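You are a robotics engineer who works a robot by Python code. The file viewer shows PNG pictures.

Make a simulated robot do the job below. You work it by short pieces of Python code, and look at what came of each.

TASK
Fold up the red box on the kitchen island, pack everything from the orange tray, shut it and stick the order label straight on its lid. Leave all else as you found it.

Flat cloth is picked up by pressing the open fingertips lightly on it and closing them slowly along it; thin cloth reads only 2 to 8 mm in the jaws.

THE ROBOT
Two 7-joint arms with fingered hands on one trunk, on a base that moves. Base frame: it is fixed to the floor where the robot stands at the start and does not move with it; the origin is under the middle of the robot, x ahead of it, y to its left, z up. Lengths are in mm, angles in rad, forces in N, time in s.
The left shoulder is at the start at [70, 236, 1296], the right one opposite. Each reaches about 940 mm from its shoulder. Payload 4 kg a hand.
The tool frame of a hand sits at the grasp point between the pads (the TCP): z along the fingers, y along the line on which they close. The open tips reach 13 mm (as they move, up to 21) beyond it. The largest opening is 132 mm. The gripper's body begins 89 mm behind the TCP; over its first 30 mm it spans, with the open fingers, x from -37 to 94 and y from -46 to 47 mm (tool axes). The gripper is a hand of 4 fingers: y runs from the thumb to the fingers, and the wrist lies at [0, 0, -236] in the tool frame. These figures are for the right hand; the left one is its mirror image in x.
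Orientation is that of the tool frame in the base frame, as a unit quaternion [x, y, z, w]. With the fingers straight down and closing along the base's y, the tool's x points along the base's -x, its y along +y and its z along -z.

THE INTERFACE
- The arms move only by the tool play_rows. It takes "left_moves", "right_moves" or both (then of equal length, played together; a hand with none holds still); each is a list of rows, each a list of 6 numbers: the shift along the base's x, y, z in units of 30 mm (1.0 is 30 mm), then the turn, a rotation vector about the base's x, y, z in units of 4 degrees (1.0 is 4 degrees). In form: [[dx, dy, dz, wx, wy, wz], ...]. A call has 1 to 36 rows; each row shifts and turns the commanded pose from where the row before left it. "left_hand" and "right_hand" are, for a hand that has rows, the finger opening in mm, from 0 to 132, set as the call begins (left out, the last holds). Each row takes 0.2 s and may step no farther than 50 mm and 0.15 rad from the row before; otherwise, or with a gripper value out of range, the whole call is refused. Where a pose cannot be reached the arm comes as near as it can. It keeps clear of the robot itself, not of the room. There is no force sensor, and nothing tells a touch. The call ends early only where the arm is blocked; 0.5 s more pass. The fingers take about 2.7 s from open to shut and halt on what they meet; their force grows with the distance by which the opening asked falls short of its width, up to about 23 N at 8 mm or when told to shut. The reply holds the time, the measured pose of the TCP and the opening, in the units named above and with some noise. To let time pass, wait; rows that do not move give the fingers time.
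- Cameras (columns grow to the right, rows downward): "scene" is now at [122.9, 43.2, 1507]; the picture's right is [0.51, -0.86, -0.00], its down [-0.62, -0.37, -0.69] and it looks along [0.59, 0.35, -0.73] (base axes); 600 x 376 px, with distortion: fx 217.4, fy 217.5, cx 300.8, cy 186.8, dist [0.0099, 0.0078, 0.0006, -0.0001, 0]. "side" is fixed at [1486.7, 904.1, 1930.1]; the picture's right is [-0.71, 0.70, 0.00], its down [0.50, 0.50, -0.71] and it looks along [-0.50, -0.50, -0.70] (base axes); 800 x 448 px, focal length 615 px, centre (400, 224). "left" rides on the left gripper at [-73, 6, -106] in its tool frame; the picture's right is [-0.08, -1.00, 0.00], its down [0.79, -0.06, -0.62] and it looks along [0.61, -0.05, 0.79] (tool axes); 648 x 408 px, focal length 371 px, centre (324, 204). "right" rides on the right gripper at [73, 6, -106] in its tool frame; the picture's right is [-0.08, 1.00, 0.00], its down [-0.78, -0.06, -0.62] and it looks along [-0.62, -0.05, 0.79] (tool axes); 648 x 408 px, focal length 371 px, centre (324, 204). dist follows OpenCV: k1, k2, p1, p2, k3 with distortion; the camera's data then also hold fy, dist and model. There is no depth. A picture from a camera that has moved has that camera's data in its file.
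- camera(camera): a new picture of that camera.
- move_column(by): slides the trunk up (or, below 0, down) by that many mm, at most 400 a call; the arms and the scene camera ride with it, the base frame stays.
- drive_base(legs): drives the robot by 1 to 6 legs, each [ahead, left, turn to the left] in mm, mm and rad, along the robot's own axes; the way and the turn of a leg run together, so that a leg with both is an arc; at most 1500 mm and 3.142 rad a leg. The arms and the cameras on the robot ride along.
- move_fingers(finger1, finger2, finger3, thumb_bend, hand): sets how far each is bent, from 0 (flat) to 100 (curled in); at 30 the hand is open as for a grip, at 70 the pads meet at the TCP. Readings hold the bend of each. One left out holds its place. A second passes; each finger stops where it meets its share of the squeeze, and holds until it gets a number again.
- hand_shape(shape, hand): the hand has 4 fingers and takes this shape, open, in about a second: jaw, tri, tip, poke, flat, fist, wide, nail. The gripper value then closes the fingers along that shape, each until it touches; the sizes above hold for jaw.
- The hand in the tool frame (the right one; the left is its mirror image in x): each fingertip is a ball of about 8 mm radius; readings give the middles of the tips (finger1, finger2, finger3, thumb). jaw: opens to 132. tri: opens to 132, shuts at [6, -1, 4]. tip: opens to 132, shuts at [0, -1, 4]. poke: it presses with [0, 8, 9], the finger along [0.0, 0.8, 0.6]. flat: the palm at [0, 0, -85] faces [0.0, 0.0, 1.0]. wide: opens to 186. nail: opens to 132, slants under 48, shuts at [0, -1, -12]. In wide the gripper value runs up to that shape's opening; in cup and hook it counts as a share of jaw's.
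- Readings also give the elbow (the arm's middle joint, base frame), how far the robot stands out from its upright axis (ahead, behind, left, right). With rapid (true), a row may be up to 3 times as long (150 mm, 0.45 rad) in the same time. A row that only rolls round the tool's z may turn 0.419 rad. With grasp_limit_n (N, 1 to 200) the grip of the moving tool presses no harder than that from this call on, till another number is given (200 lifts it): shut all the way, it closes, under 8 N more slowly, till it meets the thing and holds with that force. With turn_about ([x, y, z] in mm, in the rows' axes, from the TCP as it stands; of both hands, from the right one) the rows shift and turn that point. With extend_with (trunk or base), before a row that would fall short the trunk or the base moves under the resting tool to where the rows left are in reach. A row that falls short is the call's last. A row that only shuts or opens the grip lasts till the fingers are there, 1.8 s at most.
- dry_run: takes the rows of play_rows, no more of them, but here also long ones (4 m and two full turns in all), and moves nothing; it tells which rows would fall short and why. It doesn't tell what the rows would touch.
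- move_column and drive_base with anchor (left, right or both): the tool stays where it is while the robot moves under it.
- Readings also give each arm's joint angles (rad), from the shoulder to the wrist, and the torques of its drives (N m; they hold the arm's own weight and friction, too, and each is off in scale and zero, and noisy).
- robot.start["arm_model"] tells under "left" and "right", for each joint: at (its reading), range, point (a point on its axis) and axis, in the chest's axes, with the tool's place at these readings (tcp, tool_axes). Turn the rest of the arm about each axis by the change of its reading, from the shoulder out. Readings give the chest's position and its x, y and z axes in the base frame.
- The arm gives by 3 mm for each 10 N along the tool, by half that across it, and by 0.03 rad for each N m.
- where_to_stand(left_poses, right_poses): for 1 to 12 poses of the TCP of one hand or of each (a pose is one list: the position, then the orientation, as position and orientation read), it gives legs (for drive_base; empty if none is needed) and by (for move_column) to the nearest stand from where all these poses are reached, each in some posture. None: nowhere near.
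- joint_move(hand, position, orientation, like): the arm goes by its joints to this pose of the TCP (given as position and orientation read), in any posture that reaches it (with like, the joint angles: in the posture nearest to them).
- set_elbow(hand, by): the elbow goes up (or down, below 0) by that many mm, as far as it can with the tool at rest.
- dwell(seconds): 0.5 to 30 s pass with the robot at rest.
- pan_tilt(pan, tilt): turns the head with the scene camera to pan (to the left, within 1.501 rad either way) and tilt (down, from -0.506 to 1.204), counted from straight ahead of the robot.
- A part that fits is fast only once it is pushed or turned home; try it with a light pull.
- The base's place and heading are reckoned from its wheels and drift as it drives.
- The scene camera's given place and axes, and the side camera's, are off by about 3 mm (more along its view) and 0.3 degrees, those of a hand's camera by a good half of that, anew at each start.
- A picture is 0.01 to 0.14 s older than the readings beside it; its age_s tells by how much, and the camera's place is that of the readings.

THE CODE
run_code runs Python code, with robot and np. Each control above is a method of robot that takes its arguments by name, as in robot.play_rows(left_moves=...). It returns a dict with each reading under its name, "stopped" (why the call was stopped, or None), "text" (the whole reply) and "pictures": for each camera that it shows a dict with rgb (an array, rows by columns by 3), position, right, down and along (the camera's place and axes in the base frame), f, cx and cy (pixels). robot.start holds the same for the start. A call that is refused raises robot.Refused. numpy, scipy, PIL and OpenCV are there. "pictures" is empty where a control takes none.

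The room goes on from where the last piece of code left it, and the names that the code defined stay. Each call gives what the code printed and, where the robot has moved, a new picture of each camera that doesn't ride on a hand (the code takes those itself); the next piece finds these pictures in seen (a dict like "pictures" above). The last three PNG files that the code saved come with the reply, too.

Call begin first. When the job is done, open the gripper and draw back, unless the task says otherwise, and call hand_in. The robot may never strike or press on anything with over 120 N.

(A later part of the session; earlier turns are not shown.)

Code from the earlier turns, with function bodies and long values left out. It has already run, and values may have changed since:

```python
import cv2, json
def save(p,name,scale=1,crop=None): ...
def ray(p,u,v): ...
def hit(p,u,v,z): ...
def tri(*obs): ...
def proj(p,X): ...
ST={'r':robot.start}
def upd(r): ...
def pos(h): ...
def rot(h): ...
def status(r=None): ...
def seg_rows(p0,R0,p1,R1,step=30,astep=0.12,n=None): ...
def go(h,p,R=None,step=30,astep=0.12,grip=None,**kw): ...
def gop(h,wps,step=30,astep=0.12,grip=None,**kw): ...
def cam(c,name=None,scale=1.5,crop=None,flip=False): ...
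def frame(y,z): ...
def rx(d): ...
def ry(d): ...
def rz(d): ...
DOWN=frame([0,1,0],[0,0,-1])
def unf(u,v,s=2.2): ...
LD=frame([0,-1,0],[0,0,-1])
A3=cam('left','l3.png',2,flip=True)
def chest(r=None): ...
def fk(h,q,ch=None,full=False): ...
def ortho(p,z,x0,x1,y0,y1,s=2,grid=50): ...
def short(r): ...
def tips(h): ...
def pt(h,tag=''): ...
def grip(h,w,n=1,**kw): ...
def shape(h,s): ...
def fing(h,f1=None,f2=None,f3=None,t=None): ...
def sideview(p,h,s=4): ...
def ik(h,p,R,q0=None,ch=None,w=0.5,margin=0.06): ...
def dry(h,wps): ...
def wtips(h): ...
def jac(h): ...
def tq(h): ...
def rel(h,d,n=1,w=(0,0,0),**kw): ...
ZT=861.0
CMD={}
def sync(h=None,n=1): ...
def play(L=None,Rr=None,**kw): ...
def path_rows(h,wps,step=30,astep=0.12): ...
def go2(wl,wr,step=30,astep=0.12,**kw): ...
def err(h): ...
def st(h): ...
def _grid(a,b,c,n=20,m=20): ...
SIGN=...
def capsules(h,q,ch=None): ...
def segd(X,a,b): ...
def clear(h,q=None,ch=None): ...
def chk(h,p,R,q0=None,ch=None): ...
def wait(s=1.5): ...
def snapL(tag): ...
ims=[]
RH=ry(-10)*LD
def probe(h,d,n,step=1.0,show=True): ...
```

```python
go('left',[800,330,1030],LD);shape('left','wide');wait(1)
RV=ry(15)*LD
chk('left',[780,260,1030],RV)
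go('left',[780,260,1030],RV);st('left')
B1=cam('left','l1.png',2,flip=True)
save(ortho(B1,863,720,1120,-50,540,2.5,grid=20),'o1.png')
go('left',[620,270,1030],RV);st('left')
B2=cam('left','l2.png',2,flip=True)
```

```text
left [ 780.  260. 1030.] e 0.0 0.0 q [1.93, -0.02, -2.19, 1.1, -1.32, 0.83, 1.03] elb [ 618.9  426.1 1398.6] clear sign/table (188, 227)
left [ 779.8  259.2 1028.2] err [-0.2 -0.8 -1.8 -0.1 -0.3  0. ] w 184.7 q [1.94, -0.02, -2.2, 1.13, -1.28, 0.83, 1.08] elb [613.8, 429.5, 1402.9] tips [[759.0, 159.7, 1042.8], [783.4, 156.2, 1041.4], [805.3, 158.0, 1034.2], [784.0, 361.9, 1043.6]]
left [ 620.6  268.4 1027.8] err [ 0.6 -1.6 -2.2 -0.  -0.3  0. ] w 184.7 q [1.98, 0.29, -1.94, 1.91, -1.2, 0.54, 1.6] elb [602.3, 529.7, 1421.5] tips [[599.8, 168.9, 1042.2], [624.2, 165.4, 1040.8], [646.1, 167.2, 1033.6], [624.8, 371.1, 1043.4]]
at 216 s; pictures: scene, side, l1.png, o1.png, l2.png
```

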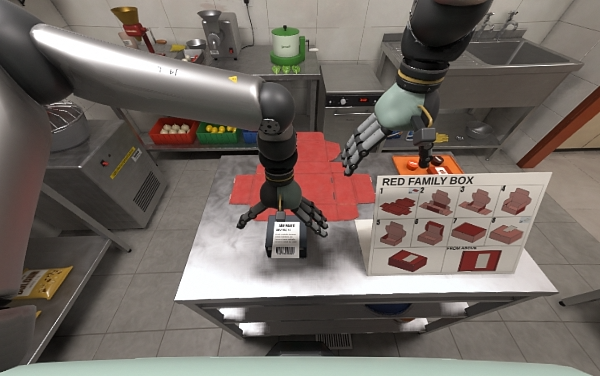

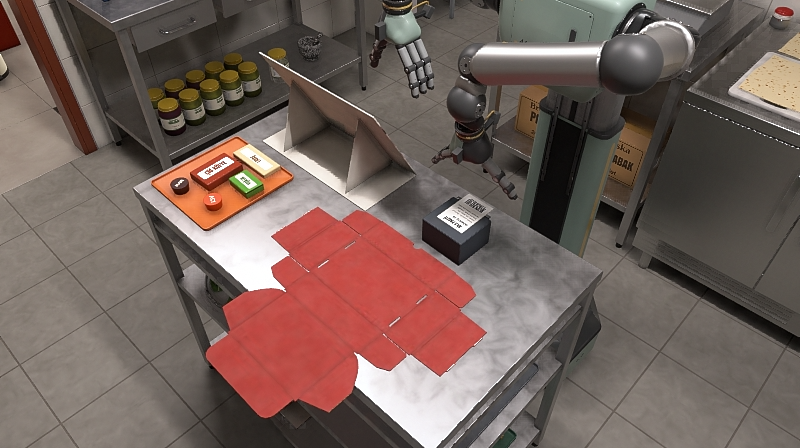

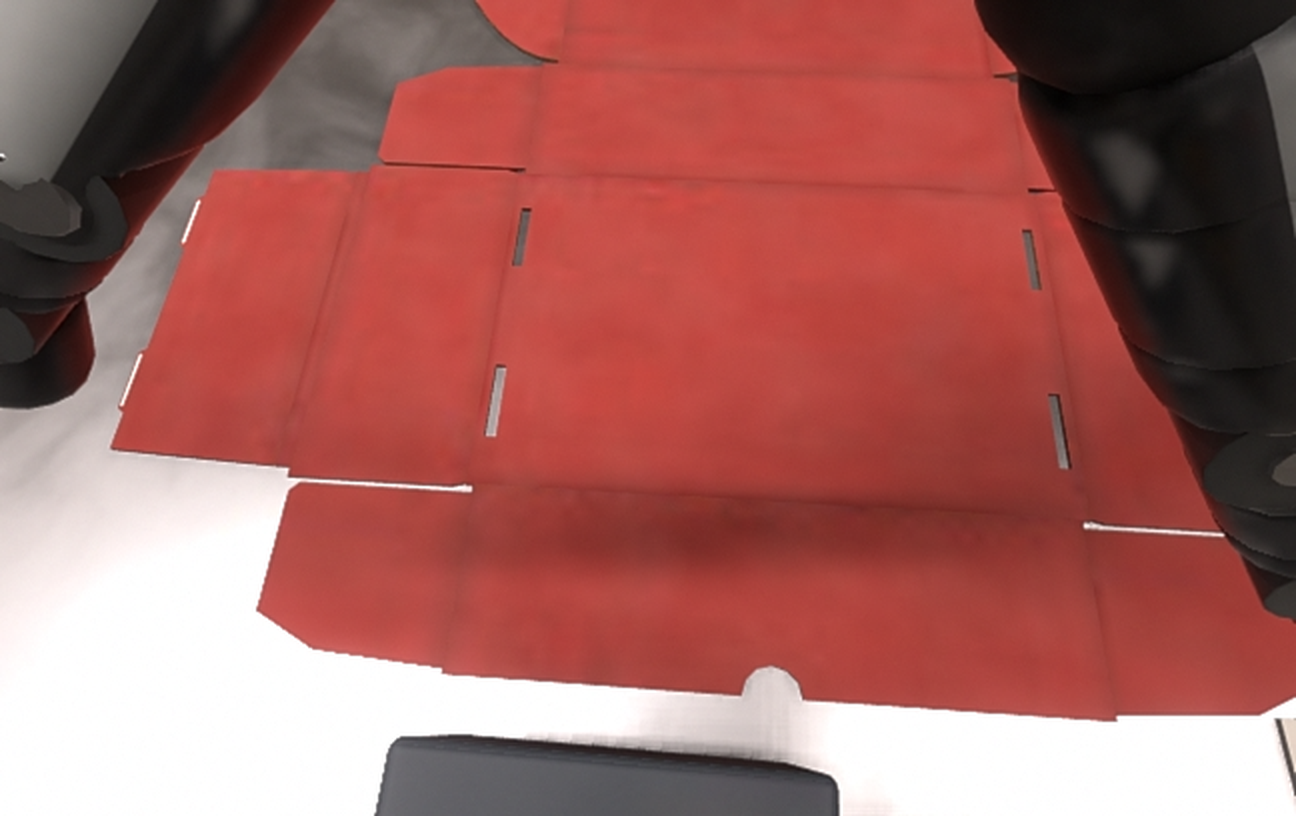

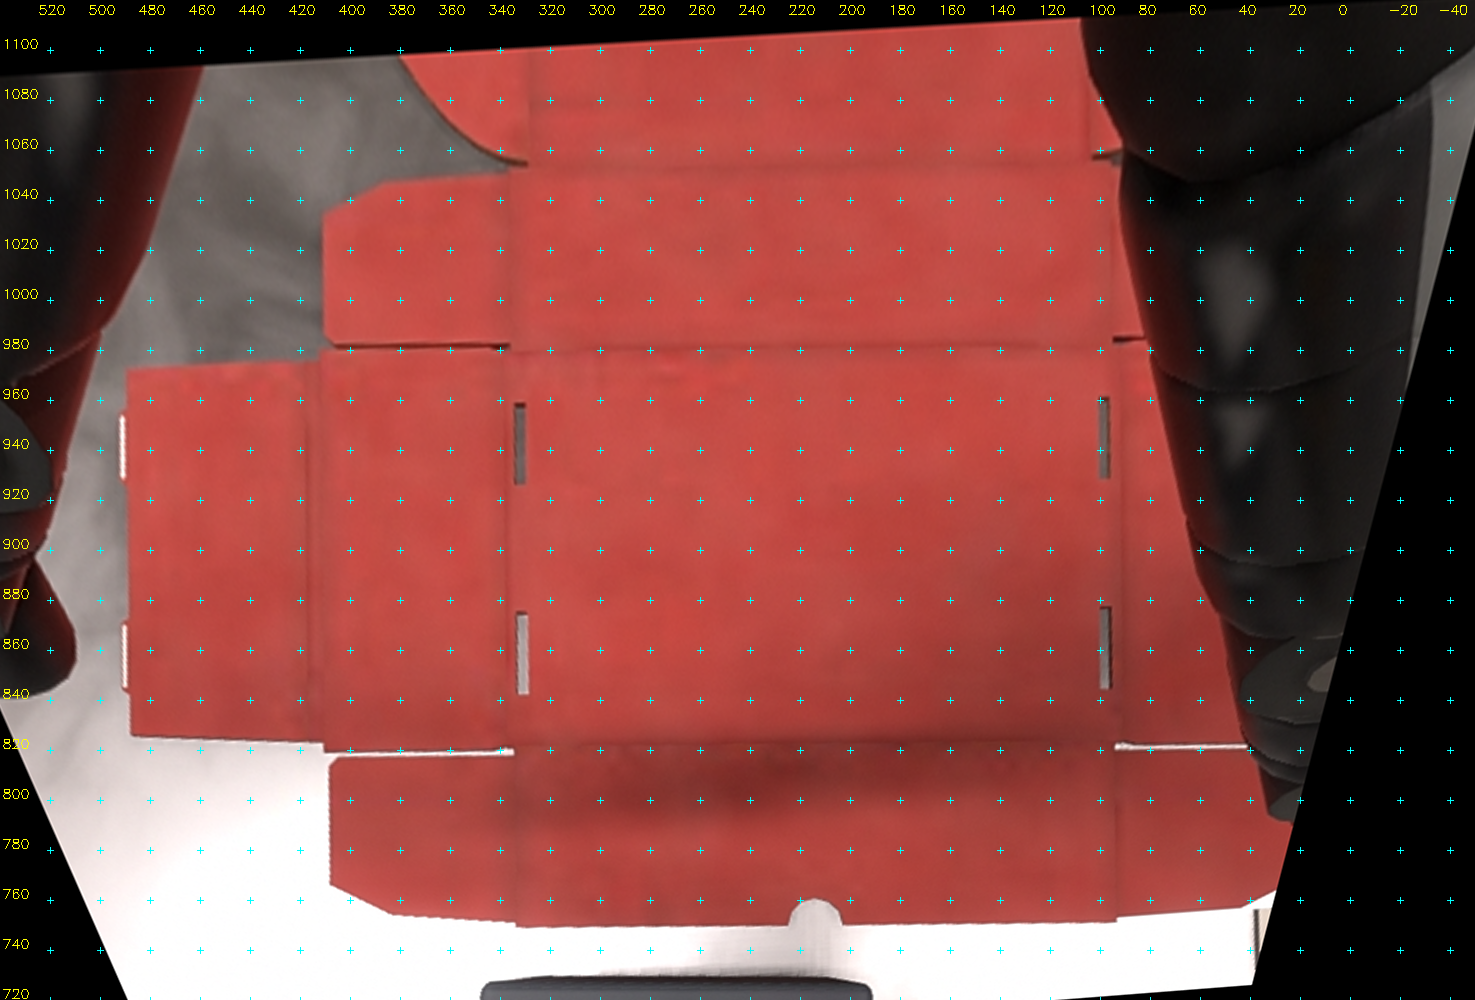

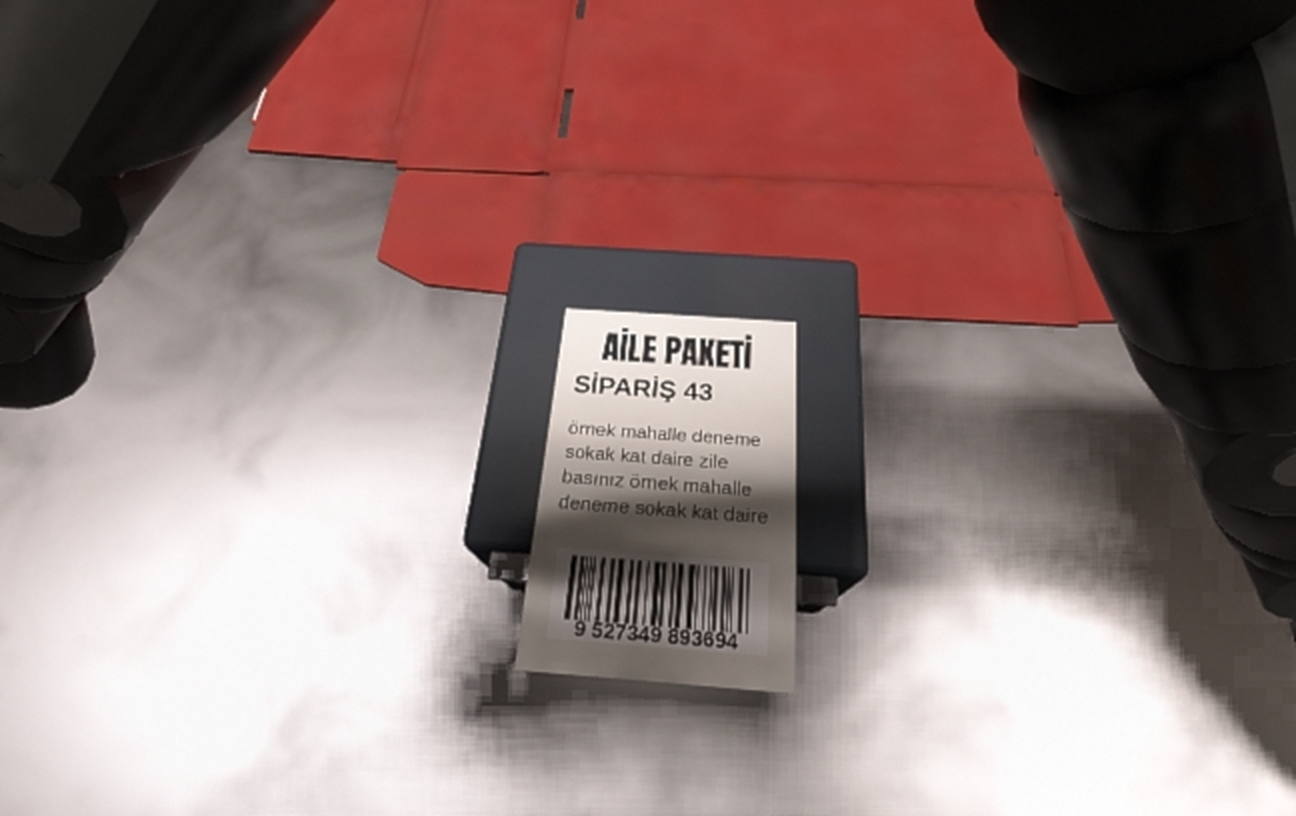

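```python
print('disp far-left',tri((B1,*unf(396,739,2)),(B2,*unf(518,244,2))))
print('disp far-right',tri((B1,*unf(836,778,2)),(B2,*unf(856,263,2))))
print('label',[tri((B2,*unf(u,v,2)),(A3,*unf(a,b,2))) for u,v,a,b in[(566,308,895,715),(797,322,1067,695)]])
go('left',[600,450,1150],LD);shape('left','jaw')
ps=[]
for pan in(1.45,0.75,-0.9):
    upd(robot.pan_tilt(pan=pan,tilt=0.7));ps.append(cam('scene'))
for i,p in enumerate(ps[:2]): save(p,f'c{i}.png',2)
ims=[ortho(p,0,-500,2300,-1200,1900,0.4,grid=200) for p in ps]
upd(robot.pan_tilt(pan=0,tilt=0.85));ps.append(cam('scene'));ims.append(ortho(ps[-1],0,-500,2300,-1200,1900,0.4,grid=200))
save(np.vstack([np.hstack(ims[:2]),np.hstack(ims[2:])]),'a.png',0.7)
```

```text
disp far-left (array([728.8, 323.7, 932.7]), [0.7, 0.7])
disp far-right (array([728.4, 206.5, 933. ]), [0.2, 0.2])
label [(array([701.6, 303.3, 937.5]), [0.3, 0.3]), (array([701.7, 227.1, 936.7]), [0.2, 0.2])]
at 226 s; pictures: scene, side, c0.png, c1.png, a.png
```

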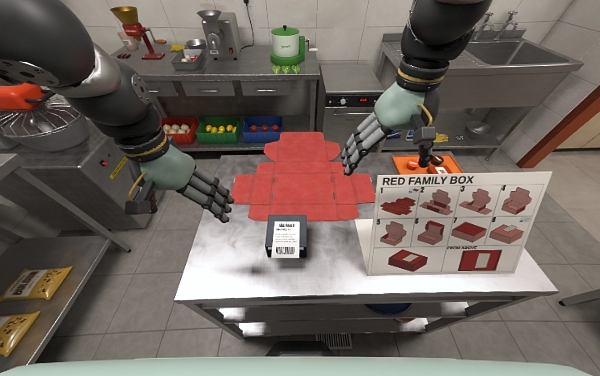

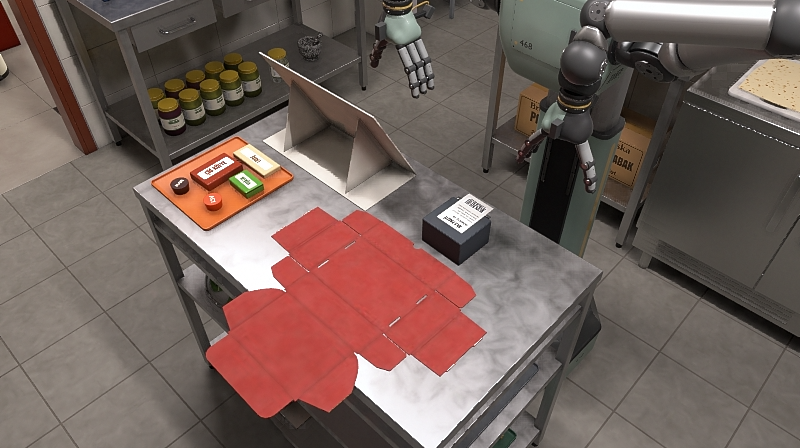

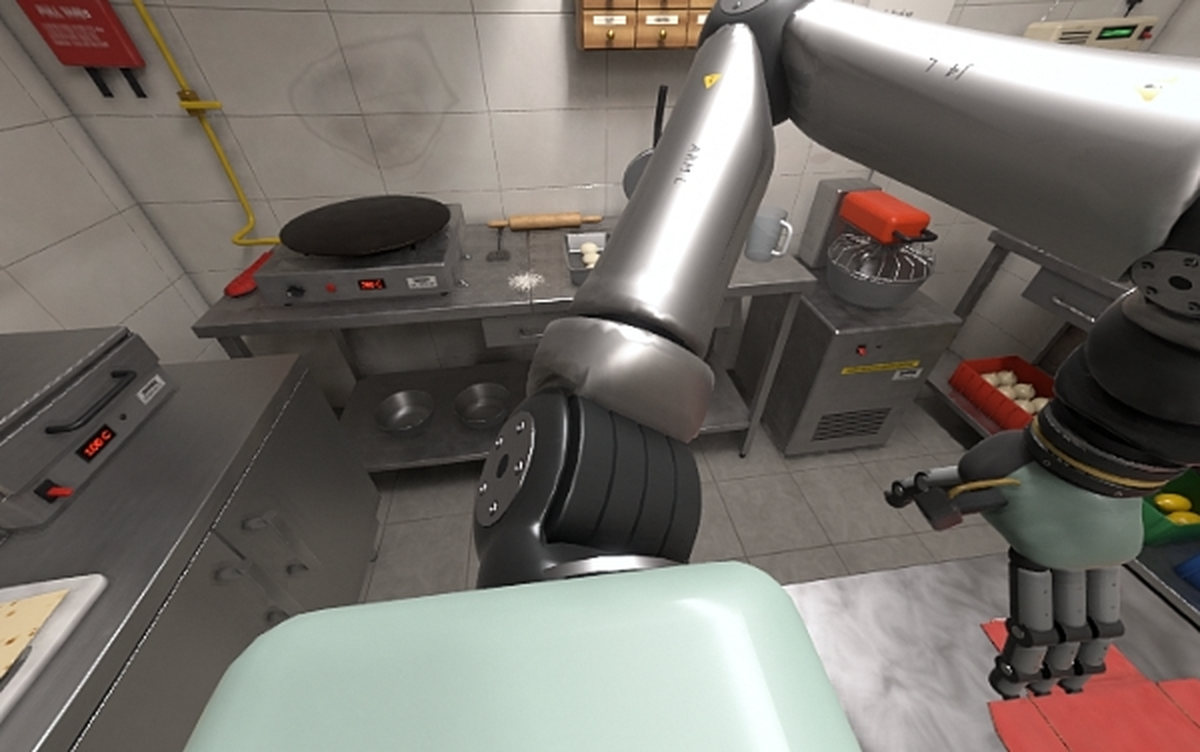

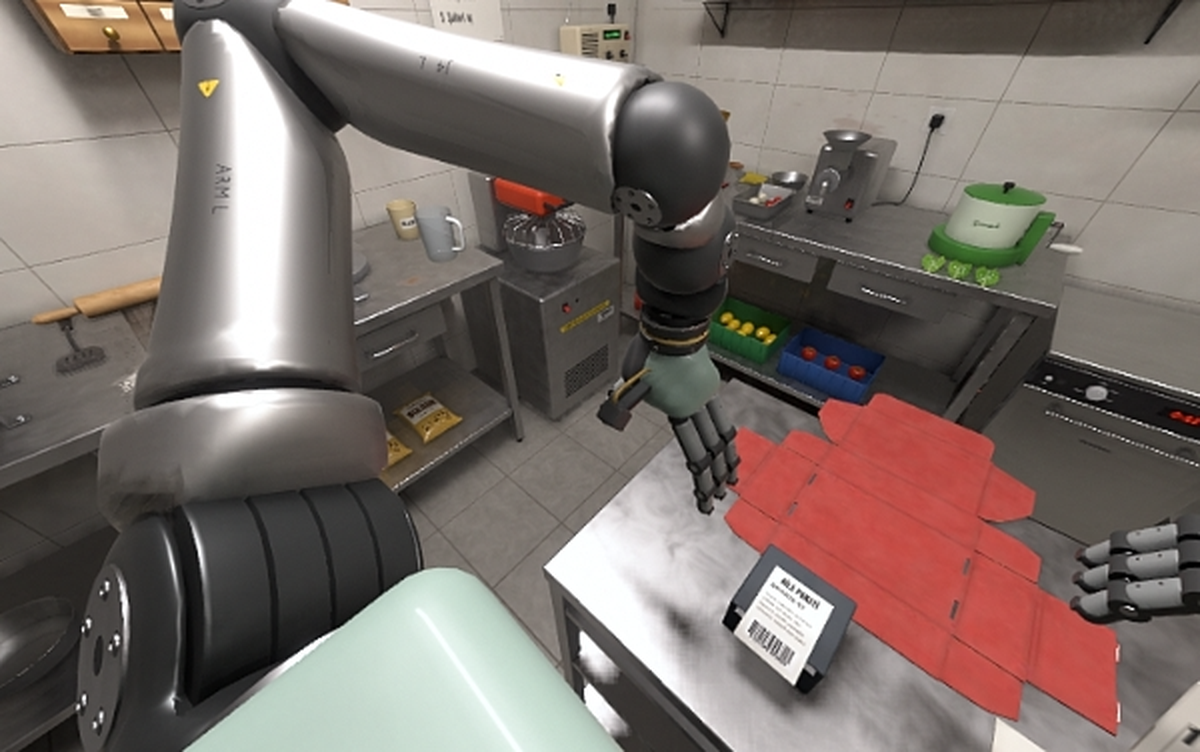

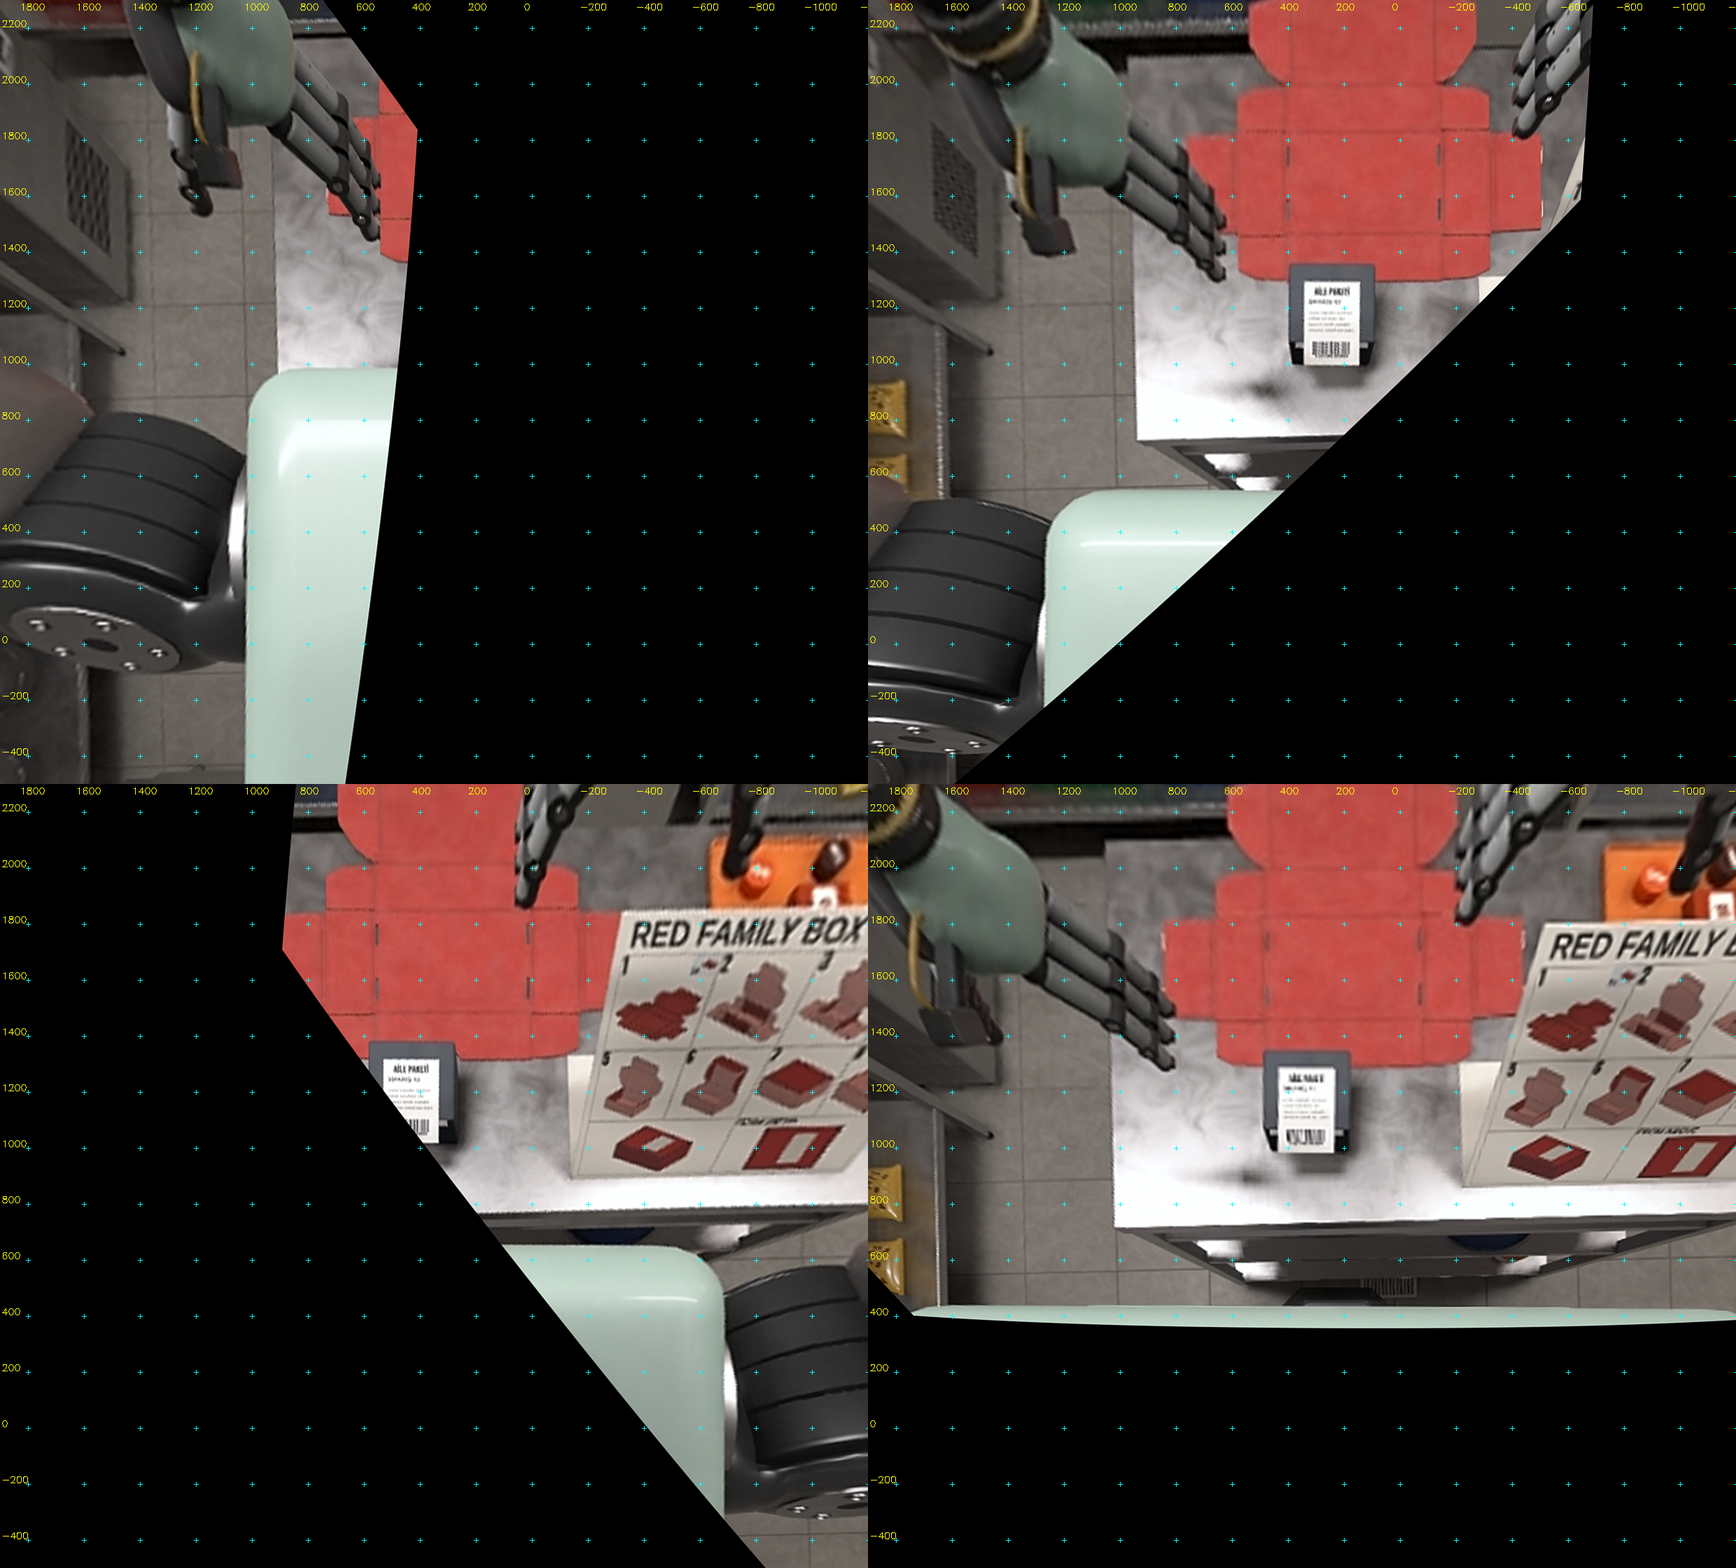

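```python
BOX=dict(x=902.5,y=214.5,th=0.5,F=0,B=0,eFL=0,eFR=0,eBL=0,eBR=0,SL=0,SR=0,aL=0,aR=0,bL=0,bR=0,lid=0,wL=0,wR=0,tuck=0)
HU,HV=79.5,123.0
def T_(R=None,t=(0,0,0)):
    M=np.eye(4);M[:3,3]=t
    if R is not None:M[:3,:3]=R.as_matrix()
    return M
def boxT(b): return T_(rz(b['th']),(b['x'],b['y'],ZT+1))
def panels(b=None):
    b=b or BOX;W=boxT(b);P={}
    def add(n,par,t,yaw,ang,poly):
        M=par@T_(rz(yaw)*ry(-ang),t);P[n]=(M,np.array([[x,y,0,1.] for x,y in poly]));return M
    add('floor',W,(0,0,0),0,0,[(-HU,-HV),(HU,-HV),(HU,HV),(-HU,HV)])
    F=add('F',W,(-HU,0,0),180,b['F'],[(0,-120),(73,-120),(73,-10),(63,-6),(63,6),(73,10),(73,120),(0,120)])
    B=add('B',W,(HU,0,0),0,b['B'],[(0,-120),(72,-120),(72,120),(0,120)])
    ear=[(0,4),(72,4.5),(75,8),(75,56),(51,68),(0,71)];earB=[(0,1.5),(72,1),(75,4),(75,54),(51,66),(0,69)]
    add('eFL',F,(0,-120,0),-90,b['eFL'],ear);add('eFR',F,(0,120,0),90,b['eFR'],[(x,-y) for x,y in ear])
    add('eBL',B,(0,120,0),90,b['eBL'],[(x,-y) for x,y in earB]);add('eBR',B,(0,-120,0),-90,b['eBR'],earB)
    for s,k in((1,'L'),(-1,'R')):
        S=add('S'+k,W,(0,s*HV,0),90*s,b['S'+k],[(0,-80.5),(73.5,-80.5),(73.5,80.5),(0,80.5)])
        A=add('a'+k,S,(73.5,0,0),0,b['a'+k],[(0,-76),(6,-76),(6,76),(0,76)])
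        add('b'+k,A,(6,0,0),0,b['b'+k],[(0,-76),(72,-73),(72,-57),(75,-55),(75,-29),(72,-27),(72,27),(75,29),(75,55),(72,57),(72,73),(0,76)])
    L=add('lid',B,(72,0,0),0,b['lid'],[(0,-112),(155,-112),(155,112),(0,112)])
    wing=[(0,2),(12,4),(25,12),(45,31),(66,63),(66,123),(0,148)]
    add('wL',L,(0,112,0),90,b['wL'],[(x,-y) for x,y in wing]);add('wR',L,(0,-112,0),-90,b['wR'],wing)
    add('tuck',L,(155,0,0),0,b['tuck'],[(0,-108),(52,-108),(64,-103),(69,-92),(69,92),(64,103),(52,108),(0,108)])
    return P
def polys(b=None): return {n:(p@M.T)[:,:3] for n,(M,p) in panels(b).items()}
def bw(p,b=None): return (boxT(b or BOX)@np.r_[p,1.])[:3]
def overlay(p,name=None,b=None,s=2,crop=None,flip=False,only=None,pts=None):
    im=cv2.resize(np.ascontiguousarray(p['rgb']),None,fx=s,fy=s,interpolation=cv2.INTER_CUBIC)
    for n,X in polys(b).items():
        if only and n not in only: continue
        for a,c in zip(X,np.roll(X,-1,0)):
            Y=a+np.linspace(0,1,12)[:,None]*(c-a);ok=(Y-p['position'])@np.array(p['along'])>25
            if ok.sum()>1: cv2.polylines(im,[np.clip(proj(p,Y[ok])*s,-9000,9000).round().astype(np.int32)],False,(0,255,255),1,cv2.LINE_AA)
    if pts is not None:
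        for uv in proj(p,pts)*s: cv2.drawMarker(im,(int(uv[0]),int(uv[1])),(255,255,0),0,12,1)
    if crop: im=im[int(crop[1]*s):int(crop[3]*s),int(crop[0]*s):int(crop[2]*s)]
    if flip: im=im[::-1,::-1]
    if name: save(np.ascontiguousarray(im),name)
    return im
_FB=np.array([0,30,40,50,60,70,80,100.]);_FT=np.array([[63,-54,85,-29,103,-12],[63,-54,74,-20,74,5],[63,-54,66,-18,58,5],[58,-52,54,-16,41,6],[49,-48,41,-13,25,5],[39,-44,25,-11,9,5],[36,-44,12,-17,-8,-8],[35,-44,-2,-35,-22,-44]])
_TB=np.array([0,30,40,70,80,100.]);_TT=np.array([[-66,-55,-86,-29,-100,-11],[-66,-55,-73,-20,-76,4],[-66,-55,-63,-19,-59,4],[-42,-44,-26,-12,-9,4],[-33,-42,-13,-14,6,-5],[-27,-43,8,-34,26,-40]])
def fb(b): return [np.interp(b,_FB,_FT[:,i]) for i in range(6)]
def tb(b): return [np.interp(b,_TB,_TT[:,i]) for i in range(6)]
SH={'poke':[[59,-55,32,-31,11,-33]]*3+[[-33,-41,-17,-10,0,4]],'flat':[[24,-44,15,-8,10,14],[35,-42,36,-7,35,16],[24,-44,15,-8,10,14],[-5,-49,13,-19,23,0]],
    'fist':[[-12,-68,-42,-85,-39,-98],[28,-42,12,-11,-3,6],[-12,-68,-42,-85,-39,-98],[-45,-44,-30,-11,-12,1]]}
def hshape(s):
    if isinstance(s,str): return SH[s]
    return [fb(s[0]),fb(s[1]),fb(s[2]),tb(s[3])]
def spheres(h,p,R,s):
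    sx=1 if h=='right' else -1;out=[];lab=[]
    for i,c in enumerate(hshape(s)):
        x=sx*(23,0,-23,0)[i];ch=np.array([[x,31 if i<3 else -30,-95]]+[[x,c[2*k],c[2*k+1]] for k in range(3)],float);rr=(10,9,8.5,8) if i<3 else(12,11,9.5,8)
        for k in range(3):
            for t in(1/3,2/3,1): out.append([*(ch[k]+t*(ch[k+1]-ch[k])),rr[k]+t*(rr[k+1]-rr[k])]);lab.append(('f1','f2','f3','th')[i]+('tip' if k==2 and t==1 else str(k)))
    for q in([0,-12,-120,35],[0,12,-120,35],[14,24,-108,23],[-14,24,-108,23],[0,0,-150,38],[0,0,-190,42],[0,0,-236,48]): out.append(q);lab.append('palm')
    for q in([sx*78,6,-112,17],[sx*55,3,-135,12]): out.append(q);lab.append('cam')
    o=np.array(out,float);return np.array(p)+R.apply(o[:,:3]),o[:,3],lab
def pdist(M,poly,X):
    L=(X-M[:3,3])@M[:3,:3];c=poly[:,:2].astype(np.float32)
    d=np.array([max(0,-cv2.pointPolygonTest(c,(float(a),float(b)),True)) for a,b in L[:,:2]])
    return np.hypot(d,L[:,2])
DISP=(np.array([598,203,861.]),np.array([731,327,939.]))
def hclear(h,p,R,s,b=None,thr=6):
    X,r,lab=spheres(h,p,R,s);res=[]
    D={n:pdist(M,pl,X)-r-1 for n,(M,pl) in panels(b).items()}
    D['table']=np.where((X[:,1]<590)&(X[:,0]<1130)&(X[:,0]>495),X[:,2]-r-ZT,99)
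    D['disp']=np.linalg.norm(np.maximum(0,np.maximum(DISP[0]-X,X-DISP[1])),axis=1)-r-10
    D['sign']=np.linalg.norm(X[:,None]-SIGN[None],axis=2).min(1)-r-15
    for n,d in D.items():
        for l in dict.fromkeys(lab):
            m=min(d[i] for i in range(len(lab)) if lab[i]==l)
            if m<thr: res.append(f'{n}:{l}:{m:.0f}')
    return ' '.join(res)
def at(tip,R,off): return np.array(tip,float)-R.apply(off)
PK=[0,0,4]
FX=frame([1,0,0],[0,0,-1]);FXm=frame([-1,0,0],[0,0,-1])
q=None
for ang,tilt,rad in[(0,15,85),(10,15,60),(45,30,52),(90,55,52),(125,55,52)]:
    b=dict(BOX,F=ang);M=panels(b)['F'][0];tip=(M@[rad,75,-9,1])[:3];tip[2]=max(tip[2],ZT+8)
    R=ry(-tilt)*FX;p=at(tip,R,PK);q=chk('right',p,R,q);print('   ',hclear('right',p,R,'poke',b))
R=ry(-20)*FXm;p=at([950,290,871],R,[0,35,16]);chk('left',p,R);print(hclear('left',p,R,'flat',dict(BOX,F=125)))
overlay(B1,'a.png',flip=True);overlay(A3,'b.png',dict(BOX,x=903,y=182.5,th=2),flip=True)
```

```text
right [737.6 138.1 872.9] e 0.0 0.0 q [1.55, 0.41, -1.92, 1.81, -1.17, -0.36, 2.94] elb [ 613.5 -122.4 1276.8] clear sign/table (48, 70)
    F:thtip:5 table:th2:3 table:thtip:0
right [762.  138.3 872.9] e 0.0 0.0 q [1.55, 0.4, -1.92, 1.73, -1.15, -0.32, 2.87] elb [ 615.3 -117.  1277.4] clear sign/table (41, 70)
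    F:th1:-1 F:th2:-8 F:thtip:-5 table:th2:3 table:thtip:0
right [778.5 138.4 895.9] e 0.0 0.0 q [1.52, 0.44, -1.89, 1.87, -1.16, -0.66, 2.94] elb [ 609.6 -131.4 1267.5] clear sign/table (51, 82)
    F:th2:4 F:thtip:0
right [811.4 138.7 916.3] e 0.0 0.0 q [1.54, 0.4, -2.11, 1.94, -0.9, -1.17, 2.94] elb [ 613.6 -119.9 1266.8] clear sign/table (51, 70)
    F:thtip:0
right [842.8 139.  912.1] e 0.0 0.0 q [1.59, 0.37, -2.18, 1.85, -0.74, -1.09, 2.85] elb [ 617.5 -110.6 1281.9] clear sign/table (33, 66)
    F:th2:4 F:thtip:0
left [977.4 290.  898. ] e 0.1 0.0 q [1.59, -0.05, -2.24, 0.72, -0.88, 0.22, -0.6] elb [ 631.   418.9 1282.9] clear sign/table (231, 92)
floor:f2tip:0 table:f2tip:2
at 226 s; pictures: a.png, b.png
```

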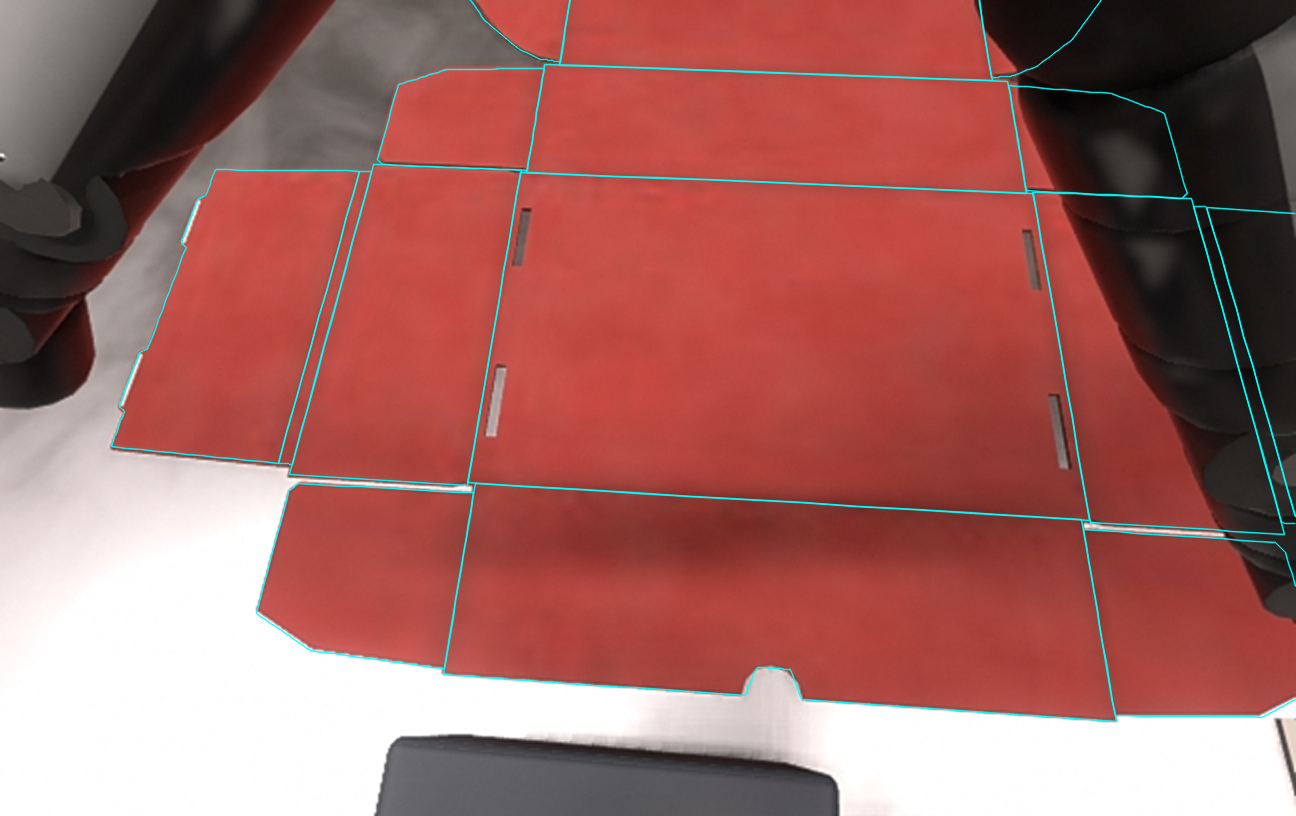

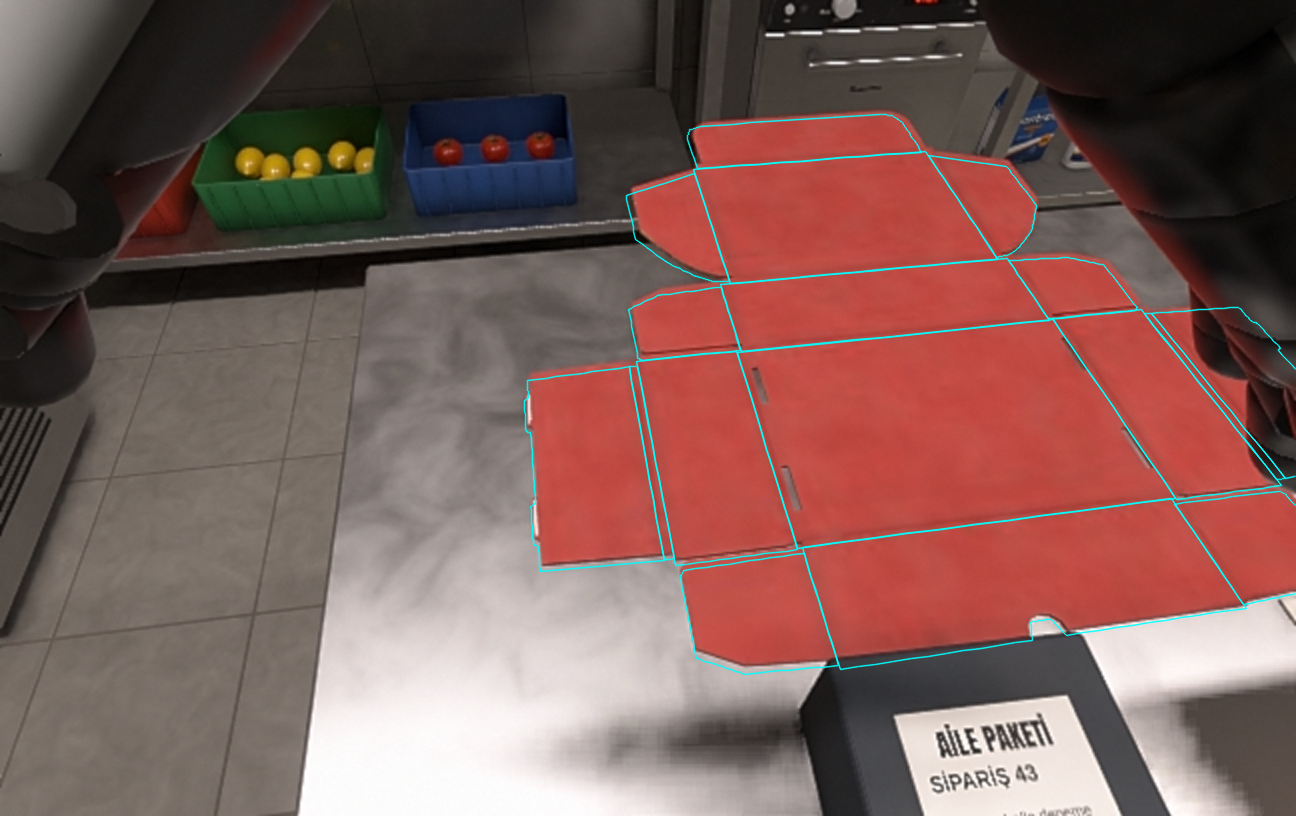

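```python
go('left',[640,450,1200],LD);go('right',[640,40,1220],DOWN)
def drive(legs,**kw):
    r=upd(robot.drive_base(legs=legs,**kw));wait(0.5);sync();print('drive',r['stopped'],ST['r']['robot x, y, heading'],ST['r']['stands out']);return r
drive([[-20,720,0]])
drive([[0,0,-np.pi/2]])
p=cam('scene','c.png',2)
```

```text
drive None [200.1, 936.8, -0.003] [478.0, 288.0, 528.0, 497.0]
drive None [198.2, 938.2, -1.57] [478.0, 288.0, 528.0, 498.0]
at 238 s; pictures: scene, side, c.png
```

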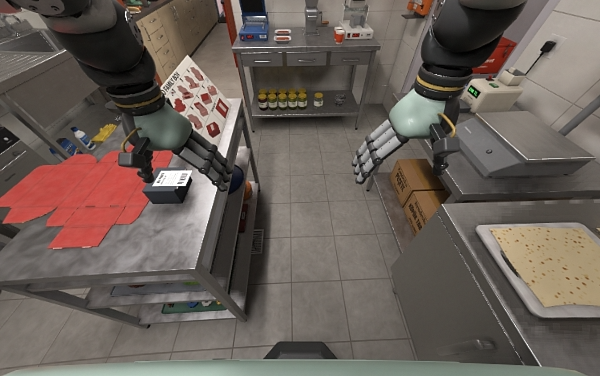

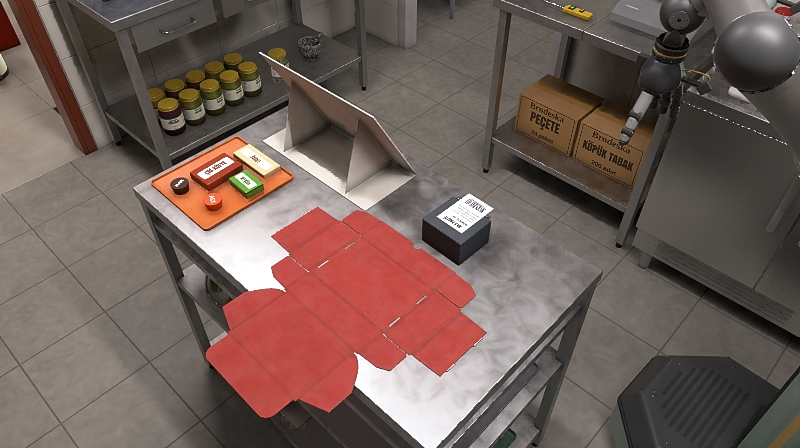

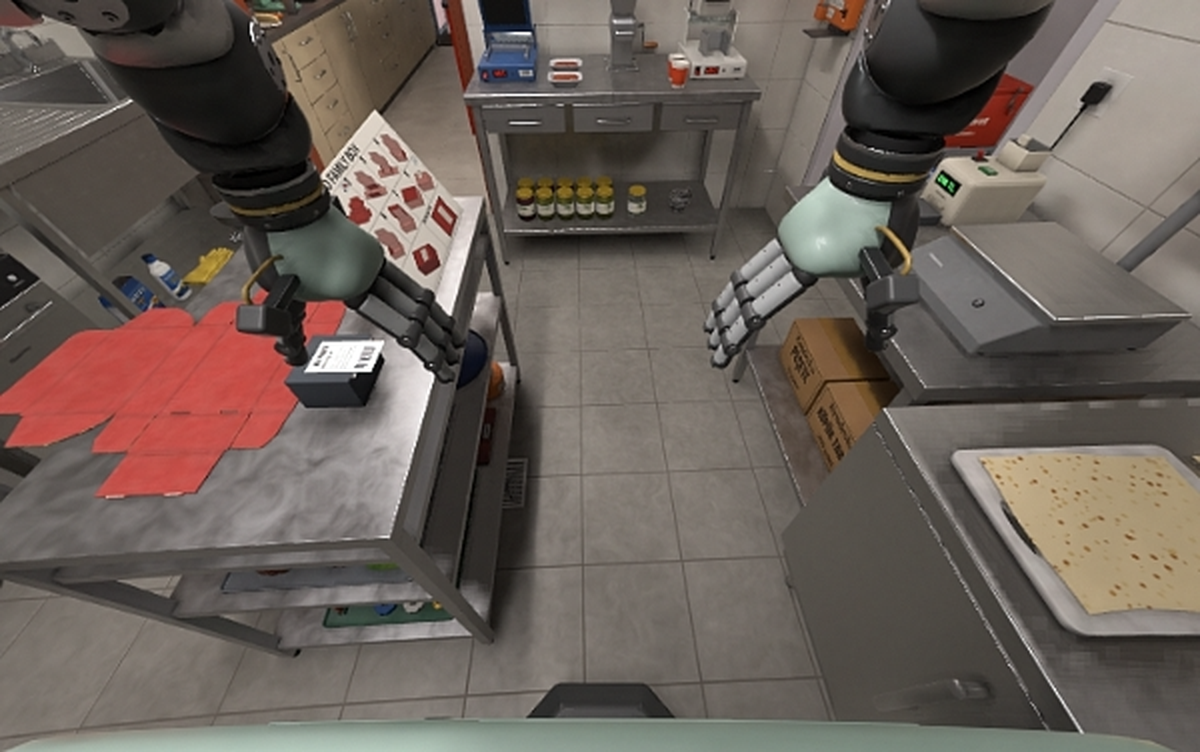

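```python
drive([[0,700,0]])
upd(robot.pan_tilt(pan=0,tilt=1.0))
c=cam('scene');overlay(c,'c.png',s=2.5)
ED=rz(-90)*DOWN; EL=rz(-90)*LD
shape('left','wide');go('left',[1000,470,1100],EL);st('left')
p=cam('left');save(ortho(p,863,560,1320,-100,620,1.8,grid=50),'o.png')
```

```text
drive None [887.5, 939.7, -1.558] [478.0, 288.0, 528.0, 498.0]
left [ 998.3  471.9 1099.5] err [-1.7  1.9 -0.5 -0.1 -0.1  0.2] w 184.4 q [2.27, 0.43, -2.08, 2.0, -1.13, 0.49, 1.51] elb [1246.3, 612.6, 1496.6] tips [[896.2, 495.0, 1112.5], [897.0, 472.2, 1111.1], [898.0, 448.9, 1110.5], [1100.5, 471.8, 1116.3]]
at 247 s; pictures: scene, side, c.png, o.png
```

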